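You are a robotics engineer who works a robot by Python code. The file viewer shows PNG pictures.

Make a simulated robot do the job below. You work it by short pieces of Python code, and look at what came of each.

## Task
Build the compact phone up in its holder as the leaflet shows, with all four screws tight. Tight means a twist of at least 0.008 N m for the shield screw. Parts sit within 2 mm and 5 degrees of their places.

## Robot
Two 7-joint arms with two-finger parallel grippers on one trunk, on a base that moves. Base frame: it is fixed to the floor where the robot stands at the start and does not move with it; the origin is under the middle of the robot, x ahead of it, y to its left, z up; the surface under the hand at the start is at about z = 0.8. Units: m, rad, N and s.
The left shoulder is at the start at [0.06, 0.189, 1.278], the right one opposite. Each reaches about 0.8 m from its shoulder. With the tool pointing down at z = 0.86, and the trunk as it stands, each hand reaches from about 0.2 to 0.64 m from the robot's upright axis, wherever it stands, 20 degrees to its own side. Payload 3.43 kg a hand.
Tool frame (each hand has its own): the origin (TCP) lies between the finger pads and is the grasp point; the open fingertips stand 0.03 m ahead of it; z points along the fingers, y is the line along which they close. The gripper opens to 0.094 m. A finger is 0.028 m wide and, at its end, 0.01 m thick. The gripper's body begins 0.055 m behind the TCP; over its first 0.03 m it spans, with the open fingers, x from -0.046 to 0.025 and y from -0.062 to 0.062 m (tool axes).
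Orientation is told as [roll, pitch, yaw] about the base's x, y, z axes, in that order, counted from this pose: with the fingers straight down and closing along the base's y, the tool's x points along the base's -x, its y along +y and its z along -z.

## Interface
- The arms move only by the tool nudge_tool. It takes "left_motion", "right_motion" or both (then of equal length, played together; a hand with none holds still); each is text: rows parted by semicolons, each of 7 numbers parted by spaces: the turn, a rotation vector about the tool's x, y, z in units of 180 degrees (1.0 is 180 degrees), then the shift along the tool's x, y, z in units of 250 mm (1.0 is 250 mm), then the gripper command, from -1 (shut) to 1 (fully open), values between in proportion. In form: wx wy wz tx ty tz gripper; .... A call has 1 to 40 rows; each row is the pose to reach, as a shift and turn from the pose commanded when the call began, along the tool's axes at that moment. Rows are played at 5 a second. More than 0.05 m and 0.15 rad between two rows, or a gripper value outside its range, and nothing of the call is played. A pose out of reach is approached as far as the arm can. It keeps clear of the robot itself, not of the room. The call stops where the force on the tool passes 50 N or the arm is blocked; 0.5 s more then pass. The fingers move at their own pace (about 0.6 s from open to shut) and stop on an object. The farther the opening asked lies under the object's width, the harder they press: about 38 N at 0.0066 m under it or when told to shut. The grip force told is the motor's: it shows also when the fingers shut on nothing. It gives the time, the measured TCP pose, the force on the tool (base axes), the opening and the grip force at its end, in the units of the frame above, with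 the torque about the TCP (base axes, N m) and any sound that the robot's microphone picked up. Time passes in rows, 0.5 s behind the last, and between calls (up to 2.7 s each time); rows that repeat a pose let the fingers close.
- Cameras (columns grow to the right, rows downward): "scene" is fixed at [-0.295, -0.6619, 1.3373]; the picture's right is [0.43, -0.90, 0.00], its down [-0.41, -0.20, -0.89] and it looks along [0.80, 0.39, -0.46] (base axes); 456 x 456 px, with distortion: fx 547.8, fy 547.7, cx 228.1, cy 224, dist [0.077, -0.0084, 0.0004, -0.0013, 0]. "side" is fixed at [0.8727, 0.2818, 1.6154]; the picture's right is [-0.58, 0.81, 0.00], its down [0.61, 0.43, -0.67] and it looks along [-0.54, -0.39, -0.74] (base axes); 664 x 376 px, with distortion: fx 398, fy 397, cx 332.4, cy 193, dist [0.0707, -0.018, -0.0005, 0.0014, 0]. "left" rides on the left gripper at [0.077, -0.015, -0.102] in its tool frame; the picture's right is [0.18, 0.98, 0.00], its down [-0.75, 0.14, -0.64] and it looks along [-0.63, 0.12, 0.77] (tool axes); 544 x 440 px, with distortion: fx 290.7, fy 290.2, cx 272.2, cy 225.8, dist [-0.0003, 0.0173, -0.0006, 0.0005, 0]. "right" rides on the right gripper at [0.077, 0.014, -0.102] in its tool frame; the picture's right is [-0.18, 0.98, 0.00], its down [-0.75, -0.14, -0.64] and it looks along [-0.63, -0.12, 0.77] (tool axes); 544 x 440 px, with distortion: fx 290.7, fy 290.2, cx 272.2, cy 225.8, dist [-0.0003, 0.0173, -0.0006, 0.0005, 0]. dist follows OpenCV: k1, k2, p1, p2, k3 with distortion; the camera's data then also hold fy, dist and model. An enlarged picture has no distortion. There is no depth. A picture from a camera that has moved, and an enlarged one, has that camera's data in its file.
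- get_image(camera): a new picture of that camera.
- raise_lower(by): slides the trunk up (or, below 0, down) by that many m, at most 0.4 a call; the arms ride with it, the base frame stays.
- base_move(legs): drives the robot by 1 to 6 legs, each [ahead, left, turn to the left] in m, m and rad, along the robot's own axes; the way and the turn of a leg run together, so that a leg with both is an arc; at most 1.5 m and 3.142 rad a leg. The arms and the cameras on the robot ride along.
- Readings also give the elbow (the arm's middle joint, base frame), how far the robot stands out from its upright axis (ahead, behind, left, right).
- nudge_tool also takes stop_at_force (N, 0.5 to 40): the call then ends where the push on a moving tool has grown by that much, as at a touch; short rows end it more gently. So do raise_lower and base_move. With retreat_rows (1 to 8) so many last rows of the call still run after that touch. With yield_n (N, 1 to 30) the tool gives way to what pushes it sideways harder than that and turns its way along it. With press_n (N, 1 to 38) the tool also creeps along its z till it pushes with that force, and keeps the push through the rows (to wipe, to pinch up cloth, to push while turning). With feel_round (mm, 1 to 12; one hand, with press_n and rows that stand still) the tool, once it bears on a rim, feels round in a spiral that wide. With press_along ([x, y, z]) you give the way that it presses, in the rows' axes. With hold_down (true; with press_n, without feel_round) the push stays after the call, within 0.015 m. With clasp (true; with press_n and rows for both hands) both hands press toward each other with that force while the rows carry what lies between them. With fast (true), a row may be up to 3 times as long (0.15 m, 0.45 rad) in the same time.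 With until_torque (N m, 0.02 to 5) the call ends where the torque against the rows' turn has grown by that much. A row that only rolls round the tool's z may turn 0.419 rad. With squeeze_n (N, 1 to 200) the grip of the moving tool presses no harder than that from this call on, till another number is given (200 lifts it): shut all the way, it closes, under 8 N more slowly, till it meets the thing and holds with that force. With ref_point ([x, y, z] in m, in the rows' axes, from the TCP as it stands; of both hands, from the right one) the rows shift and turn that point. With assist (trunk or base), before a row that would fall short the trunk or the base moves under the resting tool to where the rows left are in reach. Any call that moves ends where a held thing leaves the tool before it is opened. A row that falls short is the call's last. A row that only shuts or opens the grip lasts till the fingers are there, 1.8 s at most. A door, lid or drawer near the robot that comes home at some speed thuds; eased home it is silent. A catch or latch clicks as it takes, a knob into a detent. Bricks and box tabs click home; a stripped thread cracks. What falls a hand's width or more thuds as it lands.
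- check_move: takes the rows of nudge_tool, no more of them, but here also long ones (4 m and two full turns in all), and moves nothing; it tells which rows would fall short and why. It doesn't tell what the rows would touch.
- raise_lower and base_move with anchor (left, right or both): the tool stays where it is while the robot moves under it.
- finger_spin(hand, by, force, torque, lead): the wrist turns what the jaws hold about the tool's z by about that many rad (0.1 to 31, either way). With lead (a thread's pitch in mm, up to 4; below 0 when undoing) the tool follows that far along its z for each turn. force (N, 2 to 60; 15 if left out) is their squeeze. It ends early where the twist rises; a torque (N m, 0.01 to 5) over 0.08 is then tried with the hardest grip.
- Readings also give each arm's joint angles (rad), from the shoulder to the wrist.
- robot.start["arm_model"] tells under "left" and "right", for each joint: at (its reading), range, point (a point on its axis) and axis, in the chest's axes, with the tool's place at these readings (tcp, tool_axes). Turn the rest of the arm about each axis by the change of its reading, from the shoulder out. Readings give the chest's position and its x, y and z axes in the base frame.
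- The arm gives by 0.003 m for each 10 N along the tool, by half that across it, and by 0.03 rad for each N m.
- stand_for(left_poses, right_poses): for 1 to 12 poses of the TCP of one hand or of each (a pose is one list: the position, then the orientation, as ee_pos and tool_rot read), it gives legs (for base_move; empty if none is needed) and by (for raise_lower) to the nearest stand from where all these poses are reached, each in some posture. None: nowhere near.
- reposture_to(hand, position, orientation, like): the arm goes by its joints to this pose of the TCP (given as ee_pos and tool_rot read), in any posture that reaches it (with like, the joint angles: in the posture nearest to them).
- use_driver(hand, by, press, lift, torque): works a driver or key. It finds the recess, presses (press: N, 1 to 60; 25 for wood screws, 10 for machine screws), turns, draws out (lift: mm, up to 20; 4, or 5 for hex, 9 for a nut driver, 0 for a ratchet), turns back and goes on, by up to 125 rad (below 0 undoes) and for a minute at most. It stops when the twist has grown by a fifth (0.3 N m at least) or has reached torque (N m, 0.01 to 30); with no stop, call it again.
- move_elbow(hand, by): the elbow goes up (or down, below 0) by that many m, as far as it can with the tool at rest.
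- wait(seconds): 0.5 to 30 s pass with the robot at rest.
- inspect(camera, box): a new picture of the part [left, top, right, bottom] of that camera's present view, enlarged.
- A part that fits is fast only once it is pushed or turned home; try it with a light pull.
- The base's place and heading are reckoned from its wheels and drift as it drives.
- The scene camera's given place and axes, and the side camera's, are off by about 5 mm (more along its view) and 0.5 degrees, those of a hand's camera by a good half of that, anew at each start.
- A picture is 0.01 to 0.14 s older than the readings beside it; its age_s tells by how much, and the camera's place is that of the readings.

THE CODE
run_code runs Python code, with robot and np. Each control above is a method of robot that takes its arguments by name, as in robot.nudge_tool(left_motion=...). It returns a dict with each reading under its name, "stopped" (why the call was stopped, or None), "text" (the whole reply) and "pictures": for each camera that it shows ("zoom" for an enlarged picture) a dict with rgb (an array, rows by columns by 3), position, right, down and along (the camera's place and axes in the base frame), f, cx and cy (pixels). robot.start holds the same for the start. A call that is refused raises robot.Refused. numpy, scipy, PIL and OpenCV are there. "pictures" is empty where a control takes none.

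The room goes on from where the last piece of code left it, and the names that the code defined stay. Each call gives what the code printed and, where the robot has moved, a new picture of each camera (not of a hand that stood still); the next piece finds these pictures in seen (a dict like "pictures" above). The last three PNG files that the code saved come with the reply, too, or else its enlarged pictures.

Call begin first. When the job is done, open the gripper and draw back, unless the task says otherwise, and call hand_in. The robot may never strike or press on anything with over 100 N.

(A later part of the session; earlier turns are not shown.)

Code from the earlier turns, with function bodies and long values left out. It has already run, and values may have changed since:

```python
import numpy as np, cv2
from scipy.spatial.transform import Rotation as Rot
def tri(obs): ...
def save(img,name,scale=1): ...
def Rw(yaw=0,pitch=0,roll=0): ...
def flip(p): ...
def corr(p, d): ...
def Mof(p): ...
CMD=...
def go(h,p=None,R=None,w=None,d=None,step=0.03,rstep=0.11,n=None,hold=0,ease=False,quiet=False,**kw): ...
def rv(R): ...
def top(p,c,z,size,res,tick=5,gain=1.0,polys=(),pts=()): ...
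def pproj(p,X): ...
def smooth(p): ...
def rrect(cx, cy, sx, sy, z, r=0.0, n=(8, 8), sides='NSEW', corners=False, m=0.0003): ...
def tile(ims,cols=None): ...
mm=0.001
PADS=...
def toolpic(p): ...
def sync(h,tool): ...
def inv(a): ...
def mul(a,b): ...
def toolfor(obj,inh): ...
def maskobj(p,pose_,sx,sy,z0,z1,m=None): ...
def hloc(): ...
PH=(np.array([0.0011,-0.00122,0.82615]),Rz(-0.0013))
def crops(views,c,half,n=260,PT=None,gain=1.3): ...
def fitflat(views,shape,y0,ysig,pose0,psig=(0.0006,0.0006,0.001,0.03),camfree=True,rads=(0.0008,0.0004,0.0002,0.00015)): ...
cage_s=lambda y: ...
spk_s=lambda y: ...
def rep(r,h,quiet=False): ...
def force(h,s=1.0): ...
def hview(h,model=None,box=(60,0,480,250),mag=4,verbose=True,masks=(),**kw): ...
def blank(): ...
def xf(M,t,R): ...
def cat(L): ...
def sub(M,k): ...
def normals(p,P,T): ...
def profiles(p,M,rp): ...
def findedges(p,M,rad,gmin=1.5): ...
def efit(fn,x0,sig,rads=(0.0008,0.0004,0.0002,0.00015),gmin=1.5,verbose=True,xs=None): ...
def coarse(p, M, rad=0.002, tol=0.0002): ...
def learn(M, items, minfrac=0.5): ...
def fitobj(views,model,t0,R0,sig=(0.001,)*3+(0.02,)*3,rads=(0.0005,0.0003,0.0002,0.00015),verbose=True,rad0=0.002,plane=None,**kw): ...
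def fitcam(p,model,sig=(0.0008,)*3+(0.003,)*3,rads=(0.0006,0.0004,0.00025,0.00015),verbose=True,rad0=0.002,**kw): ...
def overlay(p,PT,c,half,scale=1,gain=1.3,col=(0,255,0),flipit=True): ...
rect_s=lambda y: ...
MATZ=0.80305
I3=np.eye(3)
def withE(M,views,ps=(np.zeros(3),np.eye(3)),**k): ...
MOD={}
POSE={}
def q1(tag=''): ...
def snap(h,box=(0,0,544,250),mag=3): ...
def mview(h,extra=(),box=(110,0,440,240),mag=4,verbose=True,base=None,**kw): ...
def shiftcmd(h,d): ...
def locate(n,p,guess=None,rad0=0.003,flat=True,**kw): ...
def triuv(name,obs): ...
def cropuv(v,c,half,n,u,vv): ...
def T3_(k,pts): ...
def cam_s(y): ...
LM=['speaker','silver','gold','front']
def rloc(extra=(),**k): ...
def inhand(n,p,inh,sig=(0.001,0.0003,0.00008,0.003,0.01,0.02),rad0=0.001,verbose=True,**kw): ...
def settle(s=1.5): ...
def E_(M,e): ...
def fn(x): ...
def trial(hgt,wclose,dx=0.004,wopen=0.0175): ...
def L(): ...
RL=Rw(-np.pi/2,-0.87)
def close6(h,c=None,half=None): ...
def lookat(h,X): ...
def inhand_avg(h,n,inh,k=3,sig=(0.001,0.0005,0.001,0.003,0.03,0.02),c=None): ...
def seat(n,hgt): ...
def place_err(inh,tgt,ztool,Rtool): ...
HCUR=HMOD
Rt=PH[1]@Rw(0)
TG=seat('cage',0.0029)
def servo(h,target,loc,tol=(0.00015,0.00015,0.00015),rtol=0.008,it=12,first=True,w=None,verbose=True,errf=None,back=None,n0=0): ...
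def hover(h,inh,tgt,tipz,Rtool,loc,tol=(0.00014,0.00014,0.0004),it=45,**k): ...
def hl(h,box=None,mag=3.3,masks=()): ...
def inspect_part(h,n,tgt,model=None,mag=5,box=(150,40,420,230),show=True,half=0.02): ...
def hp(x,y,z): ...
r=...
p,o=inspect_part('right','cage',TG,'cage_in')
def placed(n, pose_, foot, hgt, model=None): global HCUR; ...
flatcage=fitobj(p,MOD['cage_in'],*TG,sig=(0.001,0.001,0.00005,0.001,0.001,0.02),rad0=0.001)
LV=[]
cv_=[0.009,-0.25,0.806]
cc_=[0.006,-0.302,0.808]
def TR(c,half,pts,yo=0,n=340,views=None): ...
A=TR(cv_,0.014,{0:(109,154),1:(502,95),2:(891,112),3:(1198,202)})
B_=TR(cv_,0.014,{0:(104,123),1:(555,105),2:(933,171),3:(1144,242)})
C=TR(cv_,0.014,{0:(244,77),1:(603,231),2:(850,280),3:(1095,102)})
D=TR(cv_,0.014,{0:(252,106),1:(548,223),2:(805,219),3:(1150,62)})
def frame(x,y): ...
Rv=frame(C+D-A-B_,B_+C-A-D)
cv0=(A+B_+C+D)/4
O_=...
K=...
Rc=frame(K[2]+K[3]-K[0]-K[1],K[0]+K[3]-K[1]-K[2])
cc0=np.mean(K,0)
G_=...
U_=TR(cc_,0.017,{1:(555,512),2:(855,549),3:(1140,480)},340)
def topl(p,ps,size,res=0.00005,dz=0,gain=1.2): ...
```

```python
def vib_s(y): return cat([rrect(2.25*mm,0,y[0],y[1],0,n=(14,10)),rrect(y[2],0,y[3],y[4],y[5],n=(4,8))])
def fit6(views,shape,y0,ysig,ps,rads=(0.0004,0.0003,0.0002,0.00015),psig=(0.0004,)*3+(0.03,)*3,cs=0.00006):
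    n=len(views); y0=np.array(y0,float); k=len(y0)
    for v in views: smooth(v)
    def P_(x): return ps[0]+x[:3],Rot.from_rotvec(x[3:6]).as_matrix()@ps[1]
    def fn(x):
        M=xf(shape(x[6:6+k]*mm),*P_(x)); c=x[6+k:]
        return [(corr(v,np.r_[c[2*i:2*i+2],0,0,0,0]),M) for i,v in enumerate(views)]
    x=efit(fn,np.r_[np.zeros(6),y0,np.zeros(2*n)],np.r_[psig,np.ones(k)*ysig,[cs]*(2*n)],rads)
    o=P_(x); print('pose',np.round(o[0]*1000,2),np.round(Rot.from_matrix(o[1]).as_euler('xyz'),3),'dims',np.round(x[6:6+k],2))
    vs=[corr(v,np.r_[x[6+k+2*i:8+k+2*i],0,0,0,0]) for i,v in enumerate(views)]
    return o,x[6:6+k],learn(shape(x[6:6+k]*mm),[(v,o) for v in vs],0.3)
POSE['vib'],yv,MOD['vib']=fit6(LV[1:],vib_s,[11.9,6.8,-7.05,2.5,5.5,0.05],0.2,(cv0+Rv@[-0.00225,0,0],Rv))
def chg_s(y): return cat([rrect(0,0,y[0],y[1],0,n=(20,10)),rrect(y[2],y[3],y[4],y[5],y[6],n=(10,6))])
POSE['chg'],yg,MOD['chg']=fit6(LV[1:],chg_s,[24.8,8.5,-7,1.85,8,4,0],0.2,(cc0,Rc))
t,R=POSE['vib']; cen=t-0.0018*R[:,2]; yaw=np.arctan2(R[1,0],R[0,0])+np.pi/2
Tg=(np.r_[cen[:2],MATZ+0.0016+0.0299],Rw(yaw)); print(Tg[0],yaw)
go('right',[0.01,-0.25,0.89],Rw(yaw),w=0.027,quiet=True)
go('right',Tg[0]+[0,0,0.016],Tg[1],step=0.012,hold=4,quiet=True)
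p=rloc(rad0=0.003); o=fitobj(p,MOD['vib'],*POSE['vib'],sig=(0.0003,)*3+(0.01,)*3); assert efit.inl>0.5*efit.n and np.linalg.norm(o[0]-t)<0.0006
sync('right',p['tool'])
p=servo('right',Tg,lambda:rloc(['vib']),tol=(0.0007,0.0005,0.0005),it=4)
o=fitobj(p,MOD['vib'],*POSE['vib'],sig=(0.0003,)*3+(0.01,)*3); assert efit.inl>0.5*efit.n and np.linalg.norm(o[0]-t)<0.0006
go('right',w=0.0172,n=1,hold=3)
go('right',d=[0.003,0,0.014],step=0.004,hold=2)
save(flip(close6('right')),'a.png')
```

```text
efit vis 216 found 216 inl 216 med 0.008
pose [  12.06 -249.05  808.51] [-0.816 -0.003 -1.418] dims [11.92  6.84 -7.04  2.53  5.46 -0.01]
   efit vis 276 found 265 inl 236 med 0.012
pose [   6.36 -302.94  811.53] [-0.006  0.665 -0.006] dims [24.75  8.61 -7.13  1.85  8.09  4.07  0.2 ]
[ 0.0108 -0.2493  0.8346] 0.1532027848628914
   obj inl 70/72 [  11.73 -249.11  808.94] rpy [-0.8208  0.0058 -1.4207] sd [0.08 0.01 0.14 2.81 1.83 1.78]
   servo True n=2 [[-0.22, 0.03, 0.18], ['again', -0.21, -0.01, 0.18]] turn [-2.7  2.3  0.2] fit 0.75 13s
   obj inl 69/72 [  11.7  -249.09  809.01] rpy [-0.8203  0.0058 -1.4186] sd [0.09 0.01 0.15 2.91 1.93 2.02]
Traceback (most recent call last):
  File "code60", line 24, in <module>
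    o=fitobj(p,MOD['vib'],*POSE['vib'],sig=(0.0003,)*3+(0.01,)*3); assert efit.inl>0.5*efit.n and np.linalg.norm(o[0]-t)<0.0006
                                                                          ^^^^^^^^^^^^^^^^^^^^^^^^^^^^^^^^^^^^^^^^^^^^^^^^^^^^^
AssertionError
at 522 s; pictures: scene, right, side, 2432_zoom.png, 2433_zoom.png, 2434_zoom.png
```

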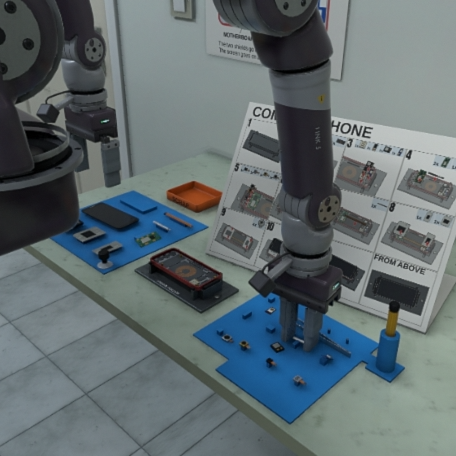

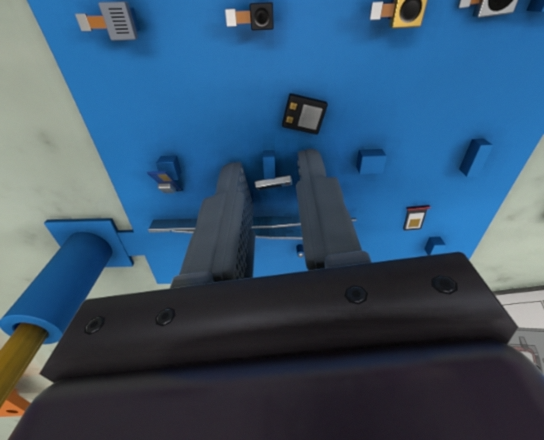

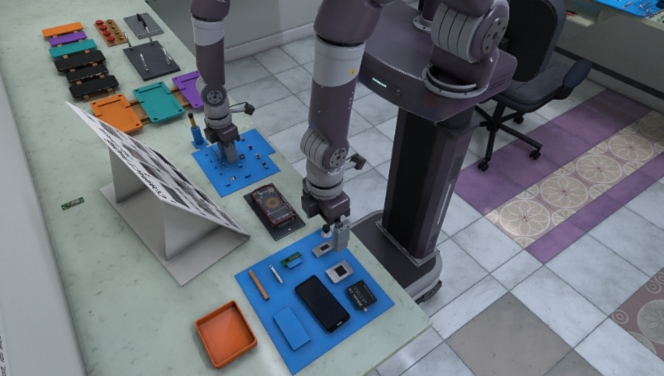

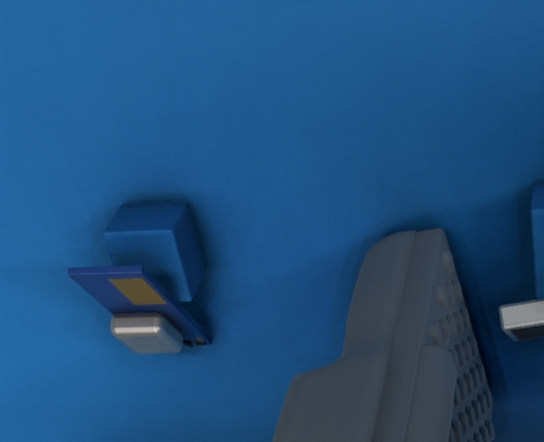

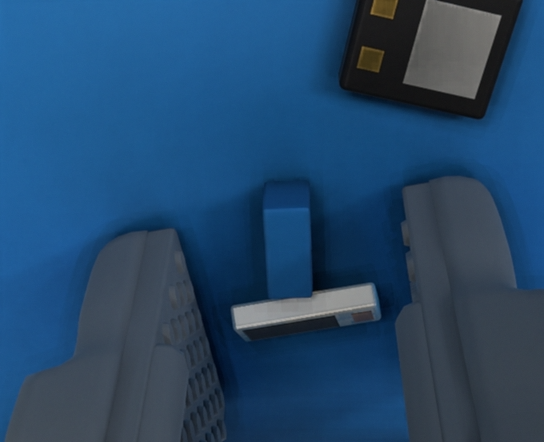

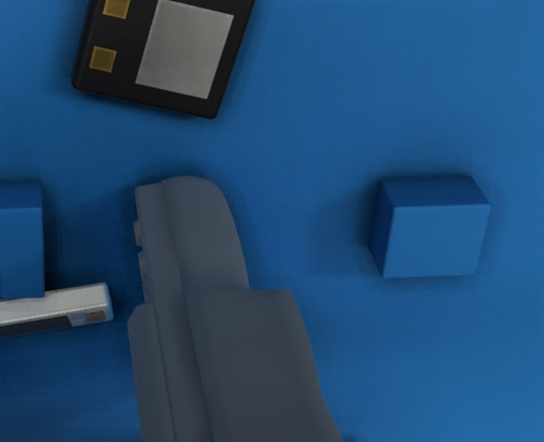

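```python
go('right',w=0.0172,n=1,hold=3)
go('right',d=[0.003,0,0.014],step=0.004,hold=2)
a1=flip(close6('right'))
go('right',d=[0,0,0.012],quiet=True)
go('right',[-0.029,-0.19,0.86],Rw(np.pi/2),quiet=True)
go('right',[-0.029,-0.19,0.846],hold=4,quiet=True)
p=mview('right',LM,verbose=True); sync('right',p['tool'])
go('right',[-0.029,-0.19,0.8352],Rw(np.pi/2),step=0.004,hold=4)
go('right',w=0.024,n=1,hold=3)
go('right',d=[0,0,0.012],step=0.004,hold=4,quiet=True)
p=mview('right',LM); sync('right',p['tool'])
save(tile([a1,top(p,[-0.029,-0.19],0.8068,0.04,0.00009)]),'a.png')
```

```text
R t=523 cmd [  10.76 -249.26  834.55] [0.    0.    0.153] rd-cmd [ 1.   0.4 -0.3] F [-0.2 -0.  -0.2] w=18.3 gf=4.2  
R t=524 cmd [  13.76 -249.26  848.55] [0.    0.    0.153] rd-cmd [ 1.6  0.5 -0.4] F [-0.3 -0.2 -0.3] w=18.3 gf=4.5  
   cam inl 218/240 tool [ -27.93 -190.26  846.07] [-0.001  -0.0043  1.5668] -cmd [ 1.07 -0.26  0.07] [ 4.3 -1.  -4. ]
R t=531 cmd [ -29.  -190.   835.2] [0.    0.    1.571] rd-cmd [-1.8 -0.4 -0.8] F [ 0.3 -0.1  0.4] w=18.3 gf=4.4  
R t=532 cmd [ -29.  -190.   835.2] [0.    0.    1.571] rd-cmd [-1.4 -0.1 -0.5] F [-0.2 -0.   0.1] w=24.0 gf=0.0  
   cam inl 210/231 tool [ -29.58 -189.41  846.71] [-0.      0.0044  1.5755] -cmd [-0.58  0.59 -0.49] [-4.4 -0.   4.7]
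at 534 s; pictures: scene, right, side, a.png
```

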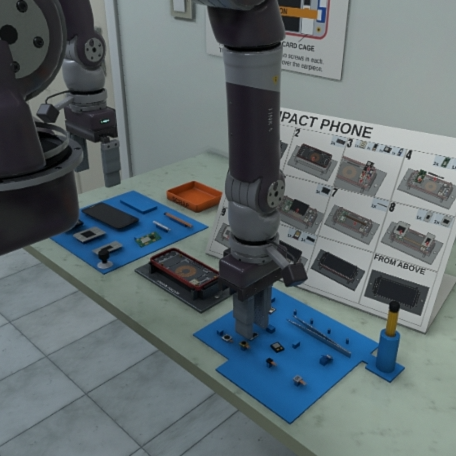

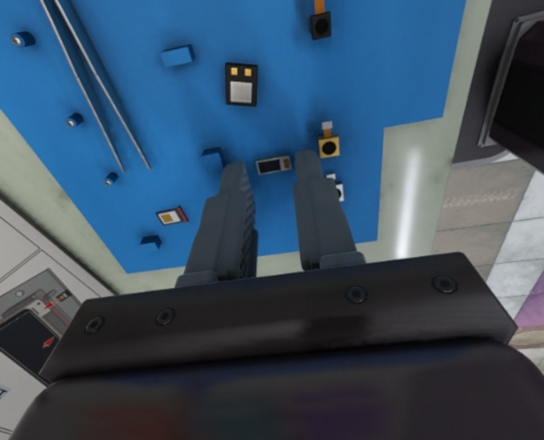

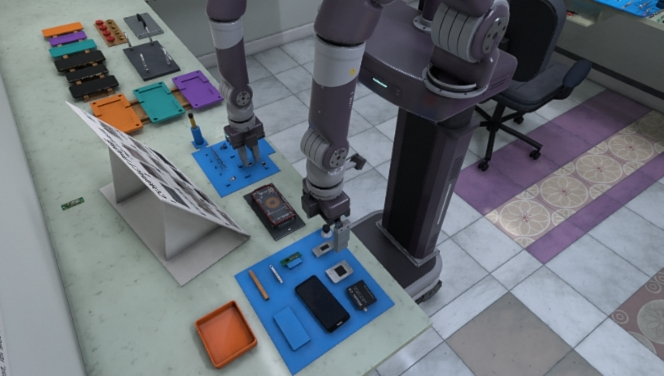

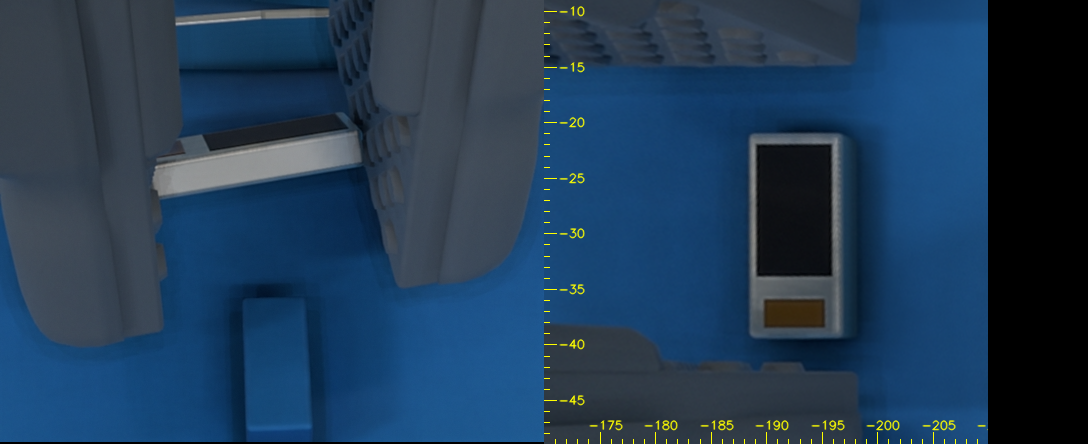

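```python
VV=[p]
go('right',d=[0,0,0.02],w=0.06,quiet=True)
for pp,R in [([-0.03,-0.19,0.875],Rw(-0.3)),([-0.03,-0.19,0.875],Rw(2.7))]:
    go('right',pp,R,hold=3,quiet=True); VV.append(mview('right',LM,mag=6,box=(150,20,400,215))); 
sync('right',VV[-1]['tool'])
vs_=lambda y: vib_s(yv*mm)
POSE['vib'],_=fitflat(VV,vs_,[0],0.1,[-0.0301,-0.1925,0.8068,0.0])
MOD['vib']=learn(vib_s(yv*mm),[(v,POSE['vib']) for v in VV],0.3); print(len(MOD['vib'][0]),(np.linalg.norm(MOD['vib'][2],axis=1)>0).sum())
save(tile([topl(v,POSE['vib'],(0.026,0.018),gain=1.6) for v in VV]),'a.png')
```

```text
cam inl 189/282 tool [ -30.35 -190.3   874.84] [ 0.      0.0013 -0.3027] -cmd [-0.35 -0.3  -0.16] [ 0.4  1.2 -2.7]
   cam inl 257/372 tool [ -29.95 -189.74  875.8 ] [0.0013 0.0018 2.6973] -cmd [0.05 0.26 0.8 ] [-1.9 -1.1 -2.7]
   efit vis 216 found 216 inl 216 med 0.013
pose [ -30.12 -192.28  806.27] 0.0022 dims [0.] sdz 0.07
72 72
at 545 s; pictures: scene, right, side, a.png
```

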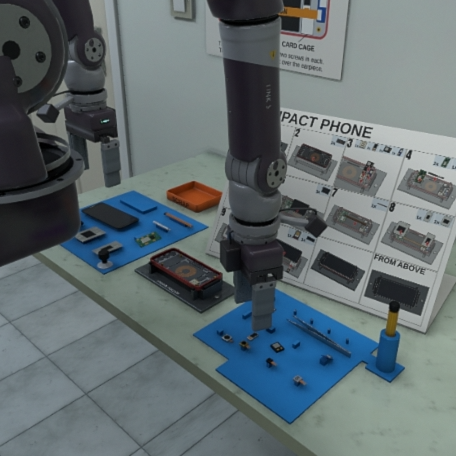

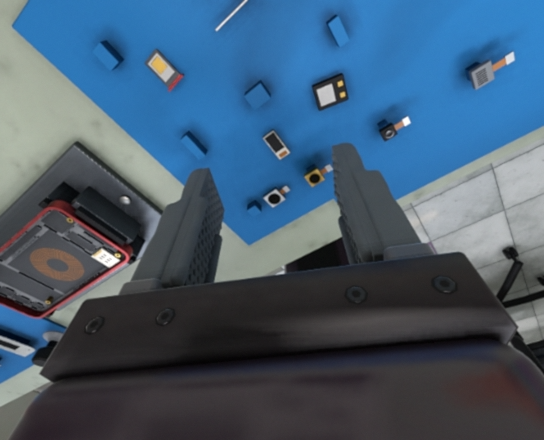

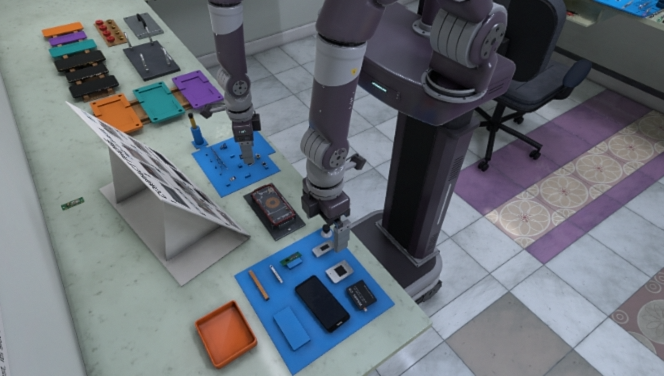

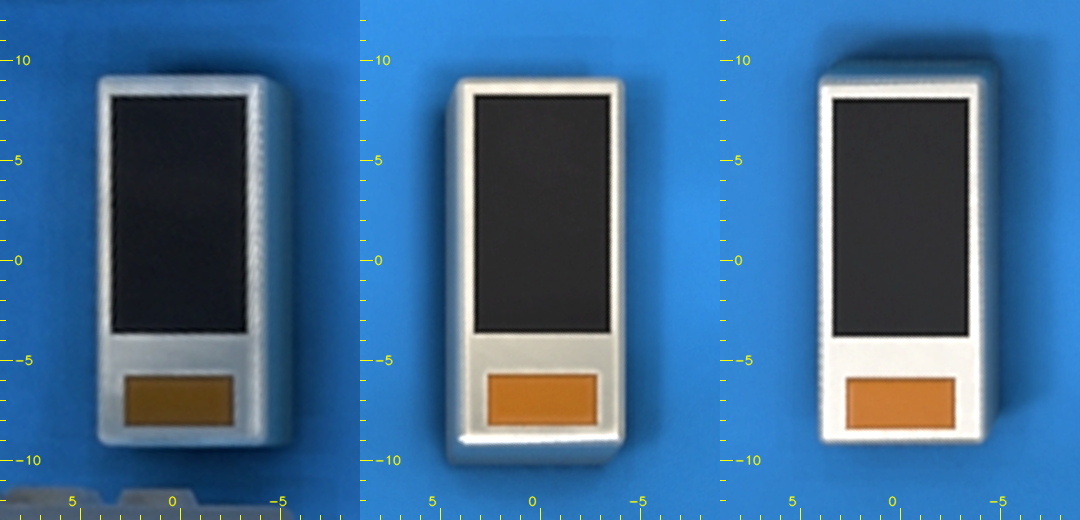

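```python
def grab(h,n,Tg,wopen,wpart,loc,model=None,tolz=0.0003,under=0.0012,pre=0.012,lift=0.02,tolxy=(0.0006,0.0005)):
    model=model or n; c=POSE[n]
    go(h,Tg[0]+[0,0,pre+0.02],Tg[1],w=wopen,quiet=True)
    go(h,Tg[0]+[0,0,pre],Tg[1],step=0.01,hold=4,quiet=True)
    p=loc(); sync(h,p['tool'])
    o=locate(model,p,c,verbose=False); d=np.linalg.norm(o[0]-c[0]); print('   seen',np.round((o[0]-c[0])*1000,2),'%d/%d'%(efit.inl,efit.n))
    assert efit.inl>max(12,0.4*efit.n) and d<0.0008, 'part not where expected'
    p=servo(h,Tg,loc,tol=(tolxy[0],tolxy[1],tolz),it=10)
    o=locate(model,p,c,verbose=False); assert efit.inl>max(12,0.4*efit.n) and np.linalg.norm(o[0]-c[0])<0.0008, 'part not where expected (2)'
    known=mul(inv(p['tool']),o); print('   before',np.round(known[0]*1000,2),end='')
    fr=inhand_avg(h,model,known); bias=fr[0]-known[0]
    r=go(h,w=wpart-under,n=1,hold=4,quiet=True); print('   closed w=%.1f gf=%.1f'%(r[h+'_gripper_width']*1000,r[h+'_gripper_force']))
    go(h,d=[0,0,lift],step=0.005,hold=3,quiet=True)
    g0=(known[0]*[1,0,1]+[0,0.0002*(h=='right'),-0.0003],Rot.from_rotvec([0,0,0]).as_matrix()@known[1])
    i1=inhand_avg(h,model,g0); print('   bias',np.round(bias*1000,2))
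    return (i1[0]-bias,i1[1]),bias
c=POSE['vib']; Rg=c[1]@Rw(np.pi/2)
Tg=(np.r_[c[0][0],c[0][1]+0.003,MATZ+0.0011+0.0299],Rg)
INH,BIAS=grab('right','vib',Tg,0.0245,0.0185,rloc)
print('INH',np.round(INH[0]*1000,2))
Rt=PH[1]@Rw(np.pi/2); TG=seat('vib',0.0032)
go('right',d=[0,0,0.03],quiet=True)
go('right',[0.001,-0.041,0.885],Rt,quiet=True); 
i2=inhand_avg('right','vib',(INH[0]+BIAS,INH[1])); INH=(i2[0]-BIAS,i2[1])
def hl(h,box=None,mag=3.3,masks=()):
    box=(130,60,420,290-40) if box is None else box
    return hview(h,HCUR,box=box,mag=mag,verbose=False,masks=masks)
p=hover('right',INH,TG,0.009,Rt,lambda:hl('right'),tol=(0.0006,)*3,it=3)
save(overlay(p,cat([xf(HCUR,*PH),xf(MOD['vib'],*mul(p['tool'],INH))]),TG[0],0.045,1.2,gain=1.6),'a.png')
```

```text
seen [ 0.04  0.04 -0.01] 72/72
   servo True n=4 [[0.11, 0.69, 0.04], ['again', -0.14, -0.24, 0.06]] turn [-2.7 -0.2  3.4] fit 0.90 26s
   before [ 2.62 -0.16 27.85]   in hand [ 2.72 -0.13 27.65] turn [-0.5  1.3 -0.6] z spread [27.65 27.65 27.65] 72/72
   closed w=18.2 gf=3.9
   in hand [ 2.91  0.18 27.02] turn [ 2.2  5.3 -5.3] z spread [27.01 27.02 27.02] 70/70
   bias [ 0.1   0.03 -0.2 ]
INH [ 2.81  0.16 27.22]
   in hand [ 2.91  0.19 26.99] turn [ 1.7 -0.4  0.7] z spread [26.99 26.99 26.99] 70/70
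   servo True n=3 [[0.4, -0.33, 0.61], ['again', 0.18, -0.23, -0.05]] turn [1.8 4.4 5.2] fit 0.64 17s
at 567 s; pictures: scene, right, side, a.png
```

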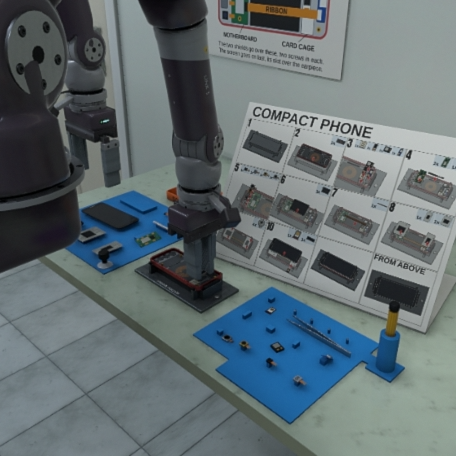

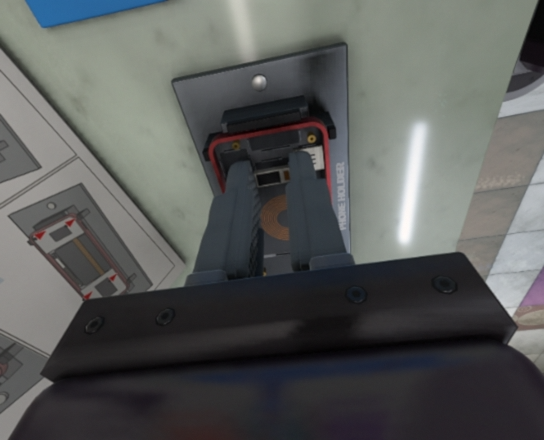

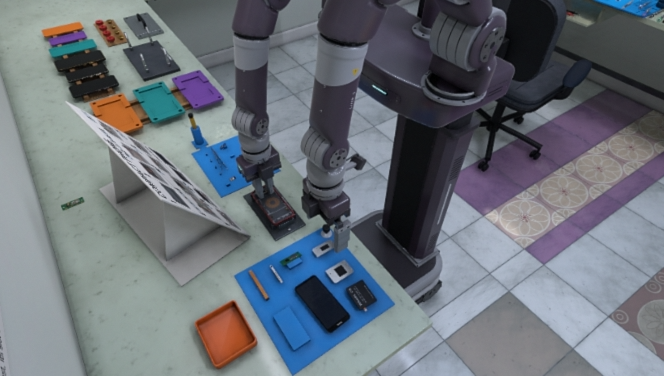

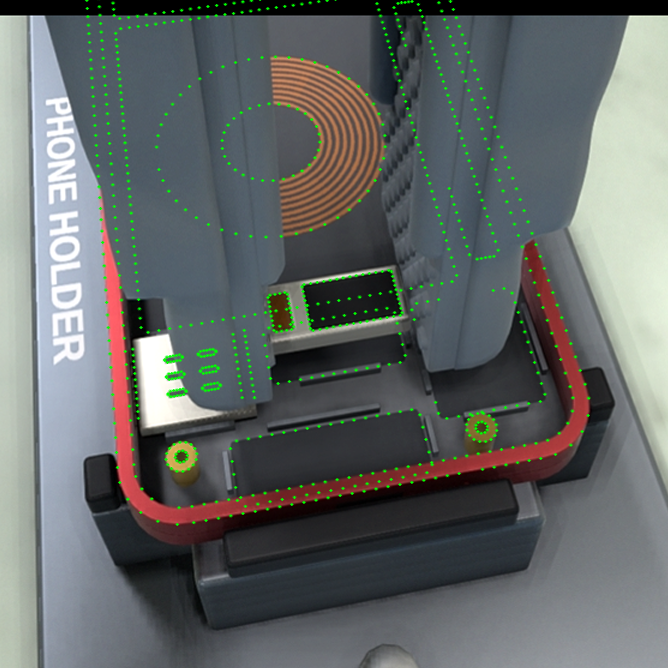

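```python
def hl(h,box=None,mag=4,masks=()):
    box=(180,100,370,230) if box is None else box
    return hview(h,HCUR,box=box,mag=mag,verbose=False,masks=masks)
def release(h,n,inh,TG,tipz,Rt,wopen,loc,model=None,bias=None,tol=(0.00014,0.00014,0.0004),rtol=0.008):
    p=hover(h,inh,TG,tipz,Rt,loc,tol=tol,n0=1,rtol=rtol)
    if not p['ok']: print('not centred; still held'); return p,False
    i2=inhand_avg(h,model or n,(inh[0]+bias,inh[1])); i2=(i2[0]-bias,i2[1])
    o=mul(inv(TG),mul(p['tool'],i2)); print('   before release',np.round(o[0]*1000,2),np.round(rv(o[1])*1000,1))
    if np.any(np.abs(o[0][:2])>np.array(tol[:2])+0.0001): print('in-hand pose changed; still held'); return p,False
    go(h,w=wopen,n=1,hold=1); sync(h,p['tool']); return p,True
p,ok=release('right','vib',INH,TG,0.0037,Rt,0.0228,lambda:hl('right'),bias=BIAS)
if ok:
    go('right',d=[0,0,0.012],step=0.004,hold=3,quiet=True)
    p,o=inspect_part('right','vib',TG,box=(170,60,380,230))
else: blank()
```

```text
servo True n=2 [[-0.14, -0.07, 0.13], ['again', -0.15, -0.06, 0.14]] turn [3.7 4.1 5.3] fit 0.69 10s
   in hand [ 2.89  0.19 27.03] turn [ 1.5 -1.1  0.7] z spread [27.03 27.03 27.03] 70/70
   before release [-0.14 -0.04  3.3 ] [ 2.6 -1.1  5.7]
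R t=570 cmd [  0.97 -41.15 859.75] [0.    0.    1.569] rd-cmd [-0.2 -0.9 -0.6] F [-0.3 -0.1 -0.1] w=23.3 gf=0.0  
vib off seat [-0.1  -0.07 -0.09] turn [-5.2  0.4  1.6] fit 70/70 cam 0.69
at 572 s; pictures: scene, right, side, a.png
```

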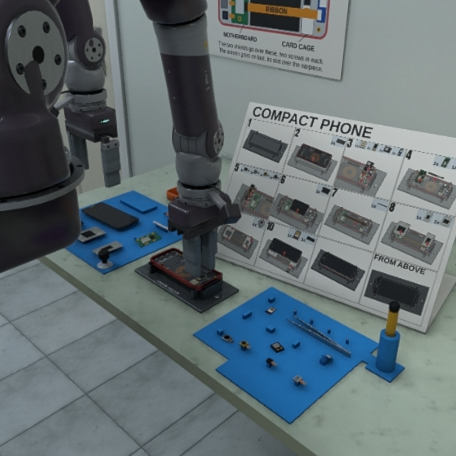

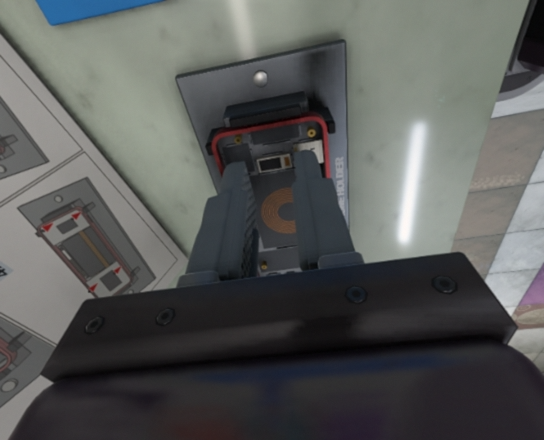

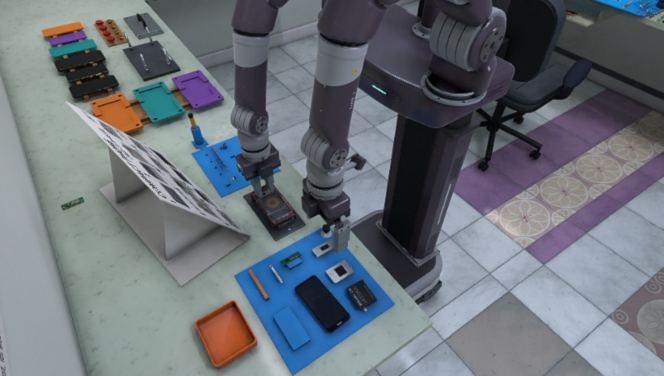

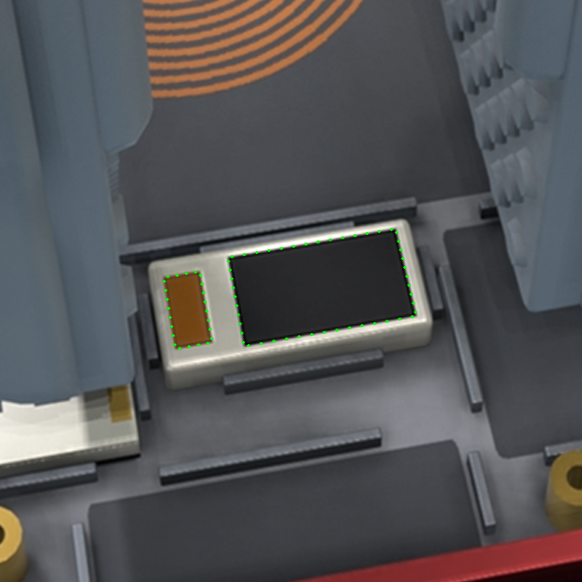

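```python
def press(h,pt,R,cpt=(0,0,0.0299),fmax=6,loc=None,over=0.005,w=0.0,dmax=0.0045,step=0.0008,stop_on_snap=True):
    # pt: housing mm of the contact; cpt: the tool point that touches
    loc=loc or (lambda:hl(h,box=(130,60,420,240),mag=3.3))
    T0=hp(*pt)-R@np.array(cpt)
    go(h,T0+[0,0,over+0.004],R,w=w,hold=2,quiet=True,squeeze_n=10)
    go(h,T0+[0,0,over],R,hold=4,quiet=True)
    p=loc(); assert p['q_fit']>0.4; e=p['tool'][0]-CMD[h][0]; CMD[h]=(CMD[h][0]+e*0.8,CMD[h][1])
    r=go(h,T0+[0,0,0.001],R,step=0.002,hold=4,quiet=True); heard=[]; d=0
    while d<dmax+0.001:
        F=r[h+'_mean force'][2]
        if 'heard' in r['text']: heard.append([l for l in r['text'].split('\n') if 'heard' in l][0])
        if F>fmax or (heard and stop_on_snap and F>2): break
        r=go(h,d=[0,0,-step],n=1,hold=4,quiet=True); d+=step
    p=loc(); c=mul(inv(PH),mul(p['tool'],(np.array(cpt),I3)))[0]
    print('   pressed F=%.1f'%F,'contact at',np.round(c*1000,2),'heard',heard)
    r=go(h,d=[0,0,d+0.008],step=0.004,quiet=True,squeeze_n=200); return heard,p
sync('right',p['tool'])
hd,p=press('right',(-0.24,-41.5,3.2),Rt)
go('right',d=[0,0,0.008],w=0.04,hold=3,quiet=True)
p,o=inspect_part('right','vib',TG,box=(170,60,380,230),show=False); sync('right',p['tool'])
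def fixflat(n,p,TG,model=None): return fitobj(p,MOD[model or n],*TG,sig=(0.001,0.001,0.00005,0.001,0.001,0.02),rad0=0.001,verbose=False)
POSE['vib']=fixflat('vib',p,TG); placed('vib',POSE['vib'],PADS['vib'],0.0032,MOD['vib'])
go('right',d=[0,0,0.02],quiet=True)
LM=['silver','gold','front']
c=POSE['speaker']; Rg=c[1]@Rw(0); Tg=(c[0]+c[1]@[0.002,0,0],Rg); Tg[0][2]=MATZ+0.0022+0.0299
go('right',Tg[0]+[0,0,0.05],Rg,quiet=True)
INH,BIAS=grab('right','speaker',Tg,0.0235,0.0175,rloc)
print('INH',np.round(INH[0]*1000,2))
Rt=PH[1]@Rw(0); TG=seat('speaker',0.00415)
go('right',d=[0,0,0.03],quiet=True)
go('right',[0.02,-0.048,0.885],Rt,quiet=True)
i2=inhand_avg('right','speaker',(INH[0]+BIAS,INH[1])); INH=(i2[0]-BIAS,i2[1])
L0=lambda:hl('right',box=(190,60,440,190),mag=4)
p=hover('right',INH,TG,0.010,Rt,L0,tol=(0.0006,)*3,it=3)
save(overlay(p,cat([xf(HCUR,*PH),xf(MOD['speaker'],*mul(p['tool'],INH))]),TG[0]+[-0.015,0.01,0],0.045,1.2,gain=1.6),'a.png')
```

```text
R t=578 cmd [  0.81 -42.72 858.65] [0.    0.    1.569] rd-cmd [-0.5 -0.   0.4] F [-0.3  0.9  1.7] w=0.0 gf=4.3  | heard: snap
   pressed F=5.3 contact at [ -0.46 -41.41   3.33] heard ['heard: snap']
vib off seat [-0.    0.1   0.06] turn [-5.3  1.8  1.5] fit 72/72 cam 0.69
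   seen [ 0.05 -0.08  0.01] 72/72
   servo True n=2 [[-0.1, 0.49, 0.2], ['again', -0.11, 0.5, 0.21]] turn [-3.1 -4.2 -2.9] fit 0.72 12s
   before [ 1.85 -0.44 28.14]   in hand [ 1.64 -0.46 28.47] turn [-0.1 -2.1 -3. ] z spread [28.5  28.46 28.46] 69/72
   closed w=17.1 gf=4.8
   in hand [ 2.06  0.24 26.46] turn [  6.7  -5.8 -13.1] z spread [26.48 26.49 26.4 ] 58/72
   bias [-0.21 -0.03  0.33]
INH [ 2.27  0.27 26.12]
   in hand [ 2.07  0.25 26.41] turn [6.  2.4 3.3] z spread [26.45 26.46 26.32] 63/72
   servo True n=2 [[0.5, 0.44, -0.59], ['again', 0.51, 0.45, -0.57]] turn [-1.5 -3.2 -5.8] fit 0.82 15s
at 600 s; pictures: scene, right, side, a.png
```

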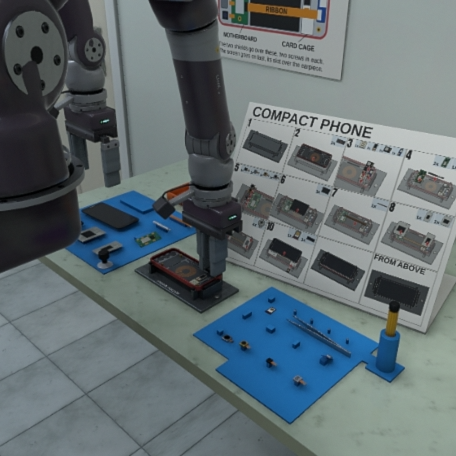

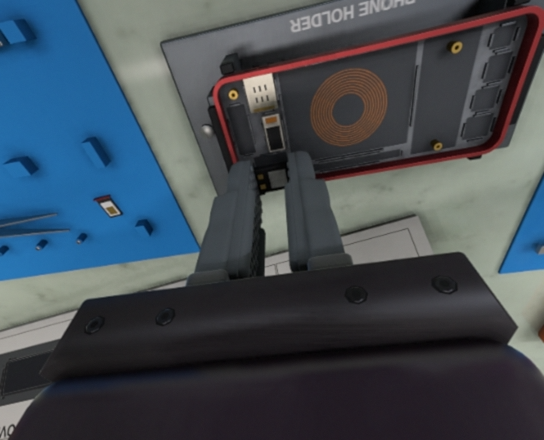

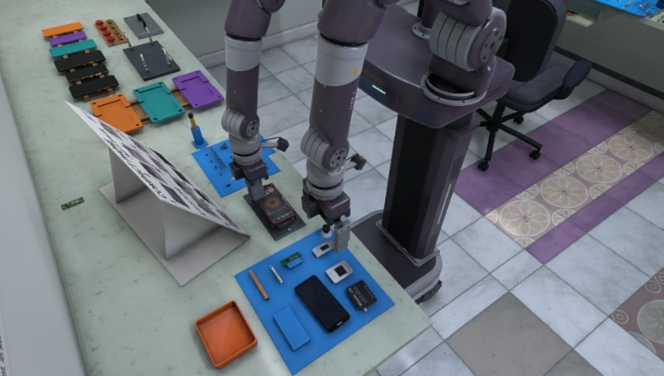

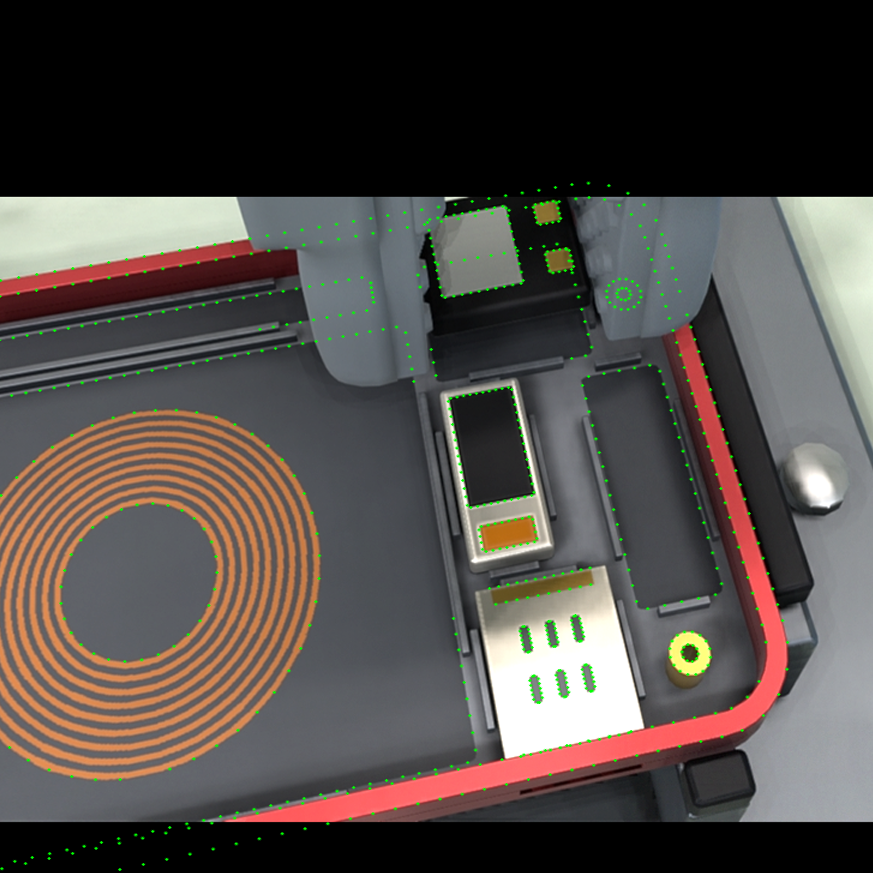

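```python
q=close6('right',INH[0]); a1=overlay(toolpic(q),xf(MOD['speaker'],*i2),i2[0],0.014,1.8,gain=2,flipit=True)
go('right',d=[0,0,0.02],quiet=True)
SIDE_R=(np.array([-0.03,-0.12,0.93]),Rw(np.pi/2)); SIDE_L=(np.array([-0.04,-0.02,0.925]),RL)
def sidecheck(inh):
    go('right',*SIDE_R,quiet=True)
    go('left',[-0.03,0.10,0.95],Rw(-np.pi/2),quiet=True); go('left',*SIDE_L,quiet=True); settle()
    pl=lookat('left',mul(CMD['right'],inh)[0])
    go('left',[-0.03,0.10,0.96],Rw(-np.pi/2),quiet=True)
    return pl
pl=sidecheck(INH)
def finger_wire(w,z=0.0299):
    L=[]
    for s in (-1,1):
        for x in (-0.014,0.014): L.append((np.c_[np.full(12,x),s*np.linspace(w/2+0.001,w/2+0.008,12),np.full(12,z)],np.tile([0,1.,0],(12,1))))
    return cat(L)
save(tile([a1,cv2.resize(np.clip(flip(pl)*1.6,0,255).astype(np.uint8),None,fx=1.7,fy=1.7,interpolation=cv2.INTER_CUBIC)]),'a.png')
```

```text
at 614 s; pictures: scene, right, left, side, a.png
```

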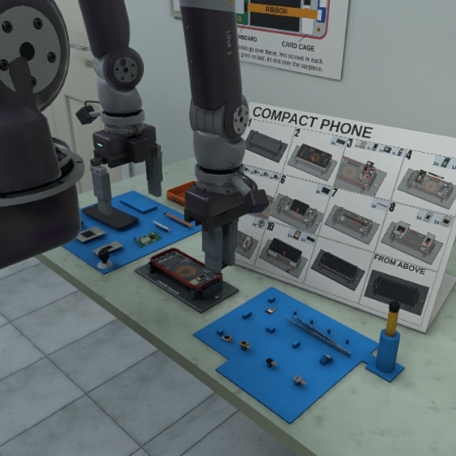

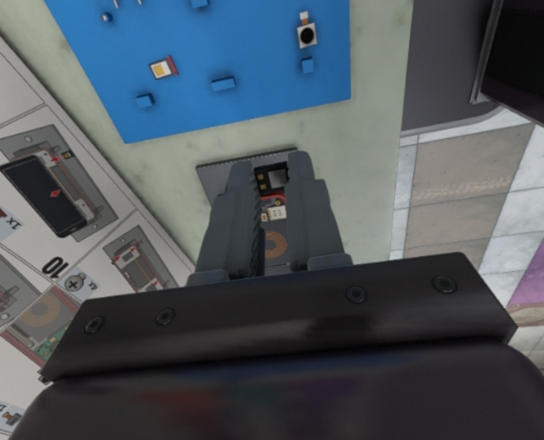

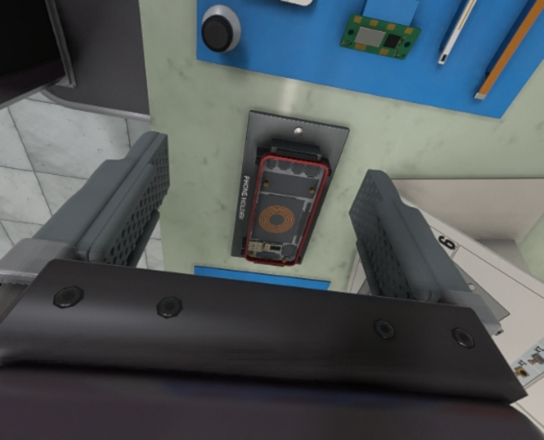

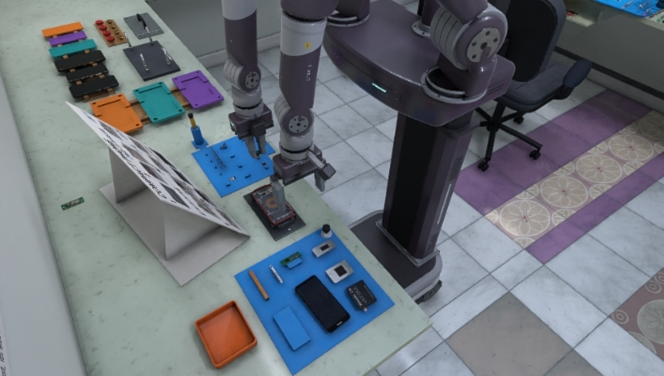

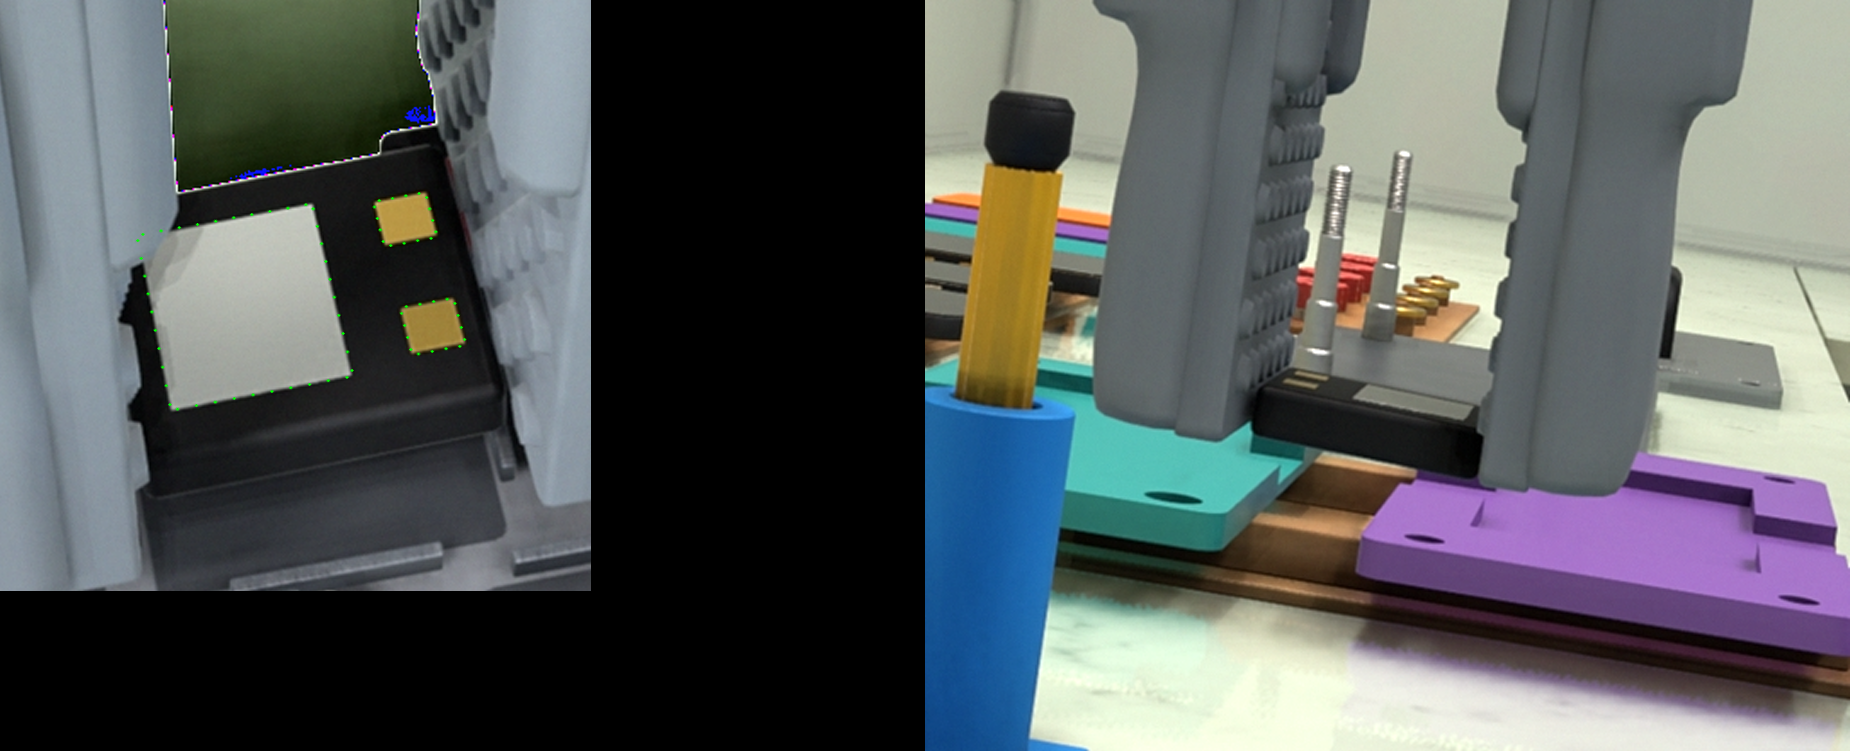

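```python
def overlay(p,PT,c,half,scale=1,gain=1.3,col=(0,255,0),flipit=True):
    uv,dep=pproj(p,np.array([c],float)); hp_=half*p['f']/dep[0]; u0,v0=uv[0]-hp_; n=int(round(2*hp_*scale))
    M=np.array([[scale,0,-u0*scale],[0,scale,-v0*scale]]); o=cv2.warpAffine(np.clip(p['rgb'].astype(np.float32)*gain,0,255).astype(np.uint8),M,(n,n),flags=cv2.INTER_CUBIC)
    if PT is not None:
        for u,v in np.clip((pproj(p,PT[0])[0]-[u0,v0])*scale,-1e4,1e4): cv2.circle(o,(int(u*16),int(v*16)),14,col,-1,cv2.LINE_AA,4)
    return np.ascontiguousarray(o[::-1,::-1]) if flipit else o
go('left',[-0.02,0.22,0.97],Rw(0),quiet=True)
go('right',[0.02,-0.048,0.885],Rt,quiet=True)
i2=inhand_avg('right','speaker',(INH[0]+BIAS,INH[1])); INH=(np.array([i2[0][0]-BIAS[0],0.00022,i2[0][2]-BIAS[2]]),i2[1])
p=hover('right',INH,TG,0.010,Rt,L0,tol=(0.0006,)*3,it=3)
p,ok=release('right','speaker',INH,TG,0.0069,Rt,0.0218,L0,bias=BIAS)
if ok:
    go('right',d=[0.005,0,0.015],step=0.004,hold=3,quiet=True,w=0.035)
    p,o=inspect_part('right','speaker',TG,box=(170,60,400,230))
else: blank()
```

```text
in hand [ 2.06  0.26 26.43] turn [5.3 2.6 3.4] z spread [26.51 26.39 26.39] 63/72
   servo True n=3 [[0.29, -0.82, -0.74], ['again', 0.21, 0.6, -0.17]] turn [-1.4 -2.2 -2.4] fit 0.83 25s
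   servo True n=3 [[0.41, 0.33, 0.05], ['again', -0.1, 0.03, -0.13]] turn [-1.  -1.8 -2.4] fit 0.83 21s
   in hand [ 2.    0.23 26.53] turn [ 4.3 -0.9  2.1] z spread [26.55 26.6  26.45] 64/72
   before release [-0.03  0.07  6.31] [-21.5   1.5   3.8]
R t=631 cmd [ 22.02 -48.72 862.95] [ 0.     0.    -0.001] rd-cmd [-0.1 -0.7 -0.1] F [-0.4  0.1 -0. ] w=22.0 gf=0.0  
speaker off seat [ 0.21 -0.21 -0.25] turn [ 3.9 -1.   6.9] fit 71/72 cam 0.81
at 633 s; pictures: scene, right, left, side, a.png
```

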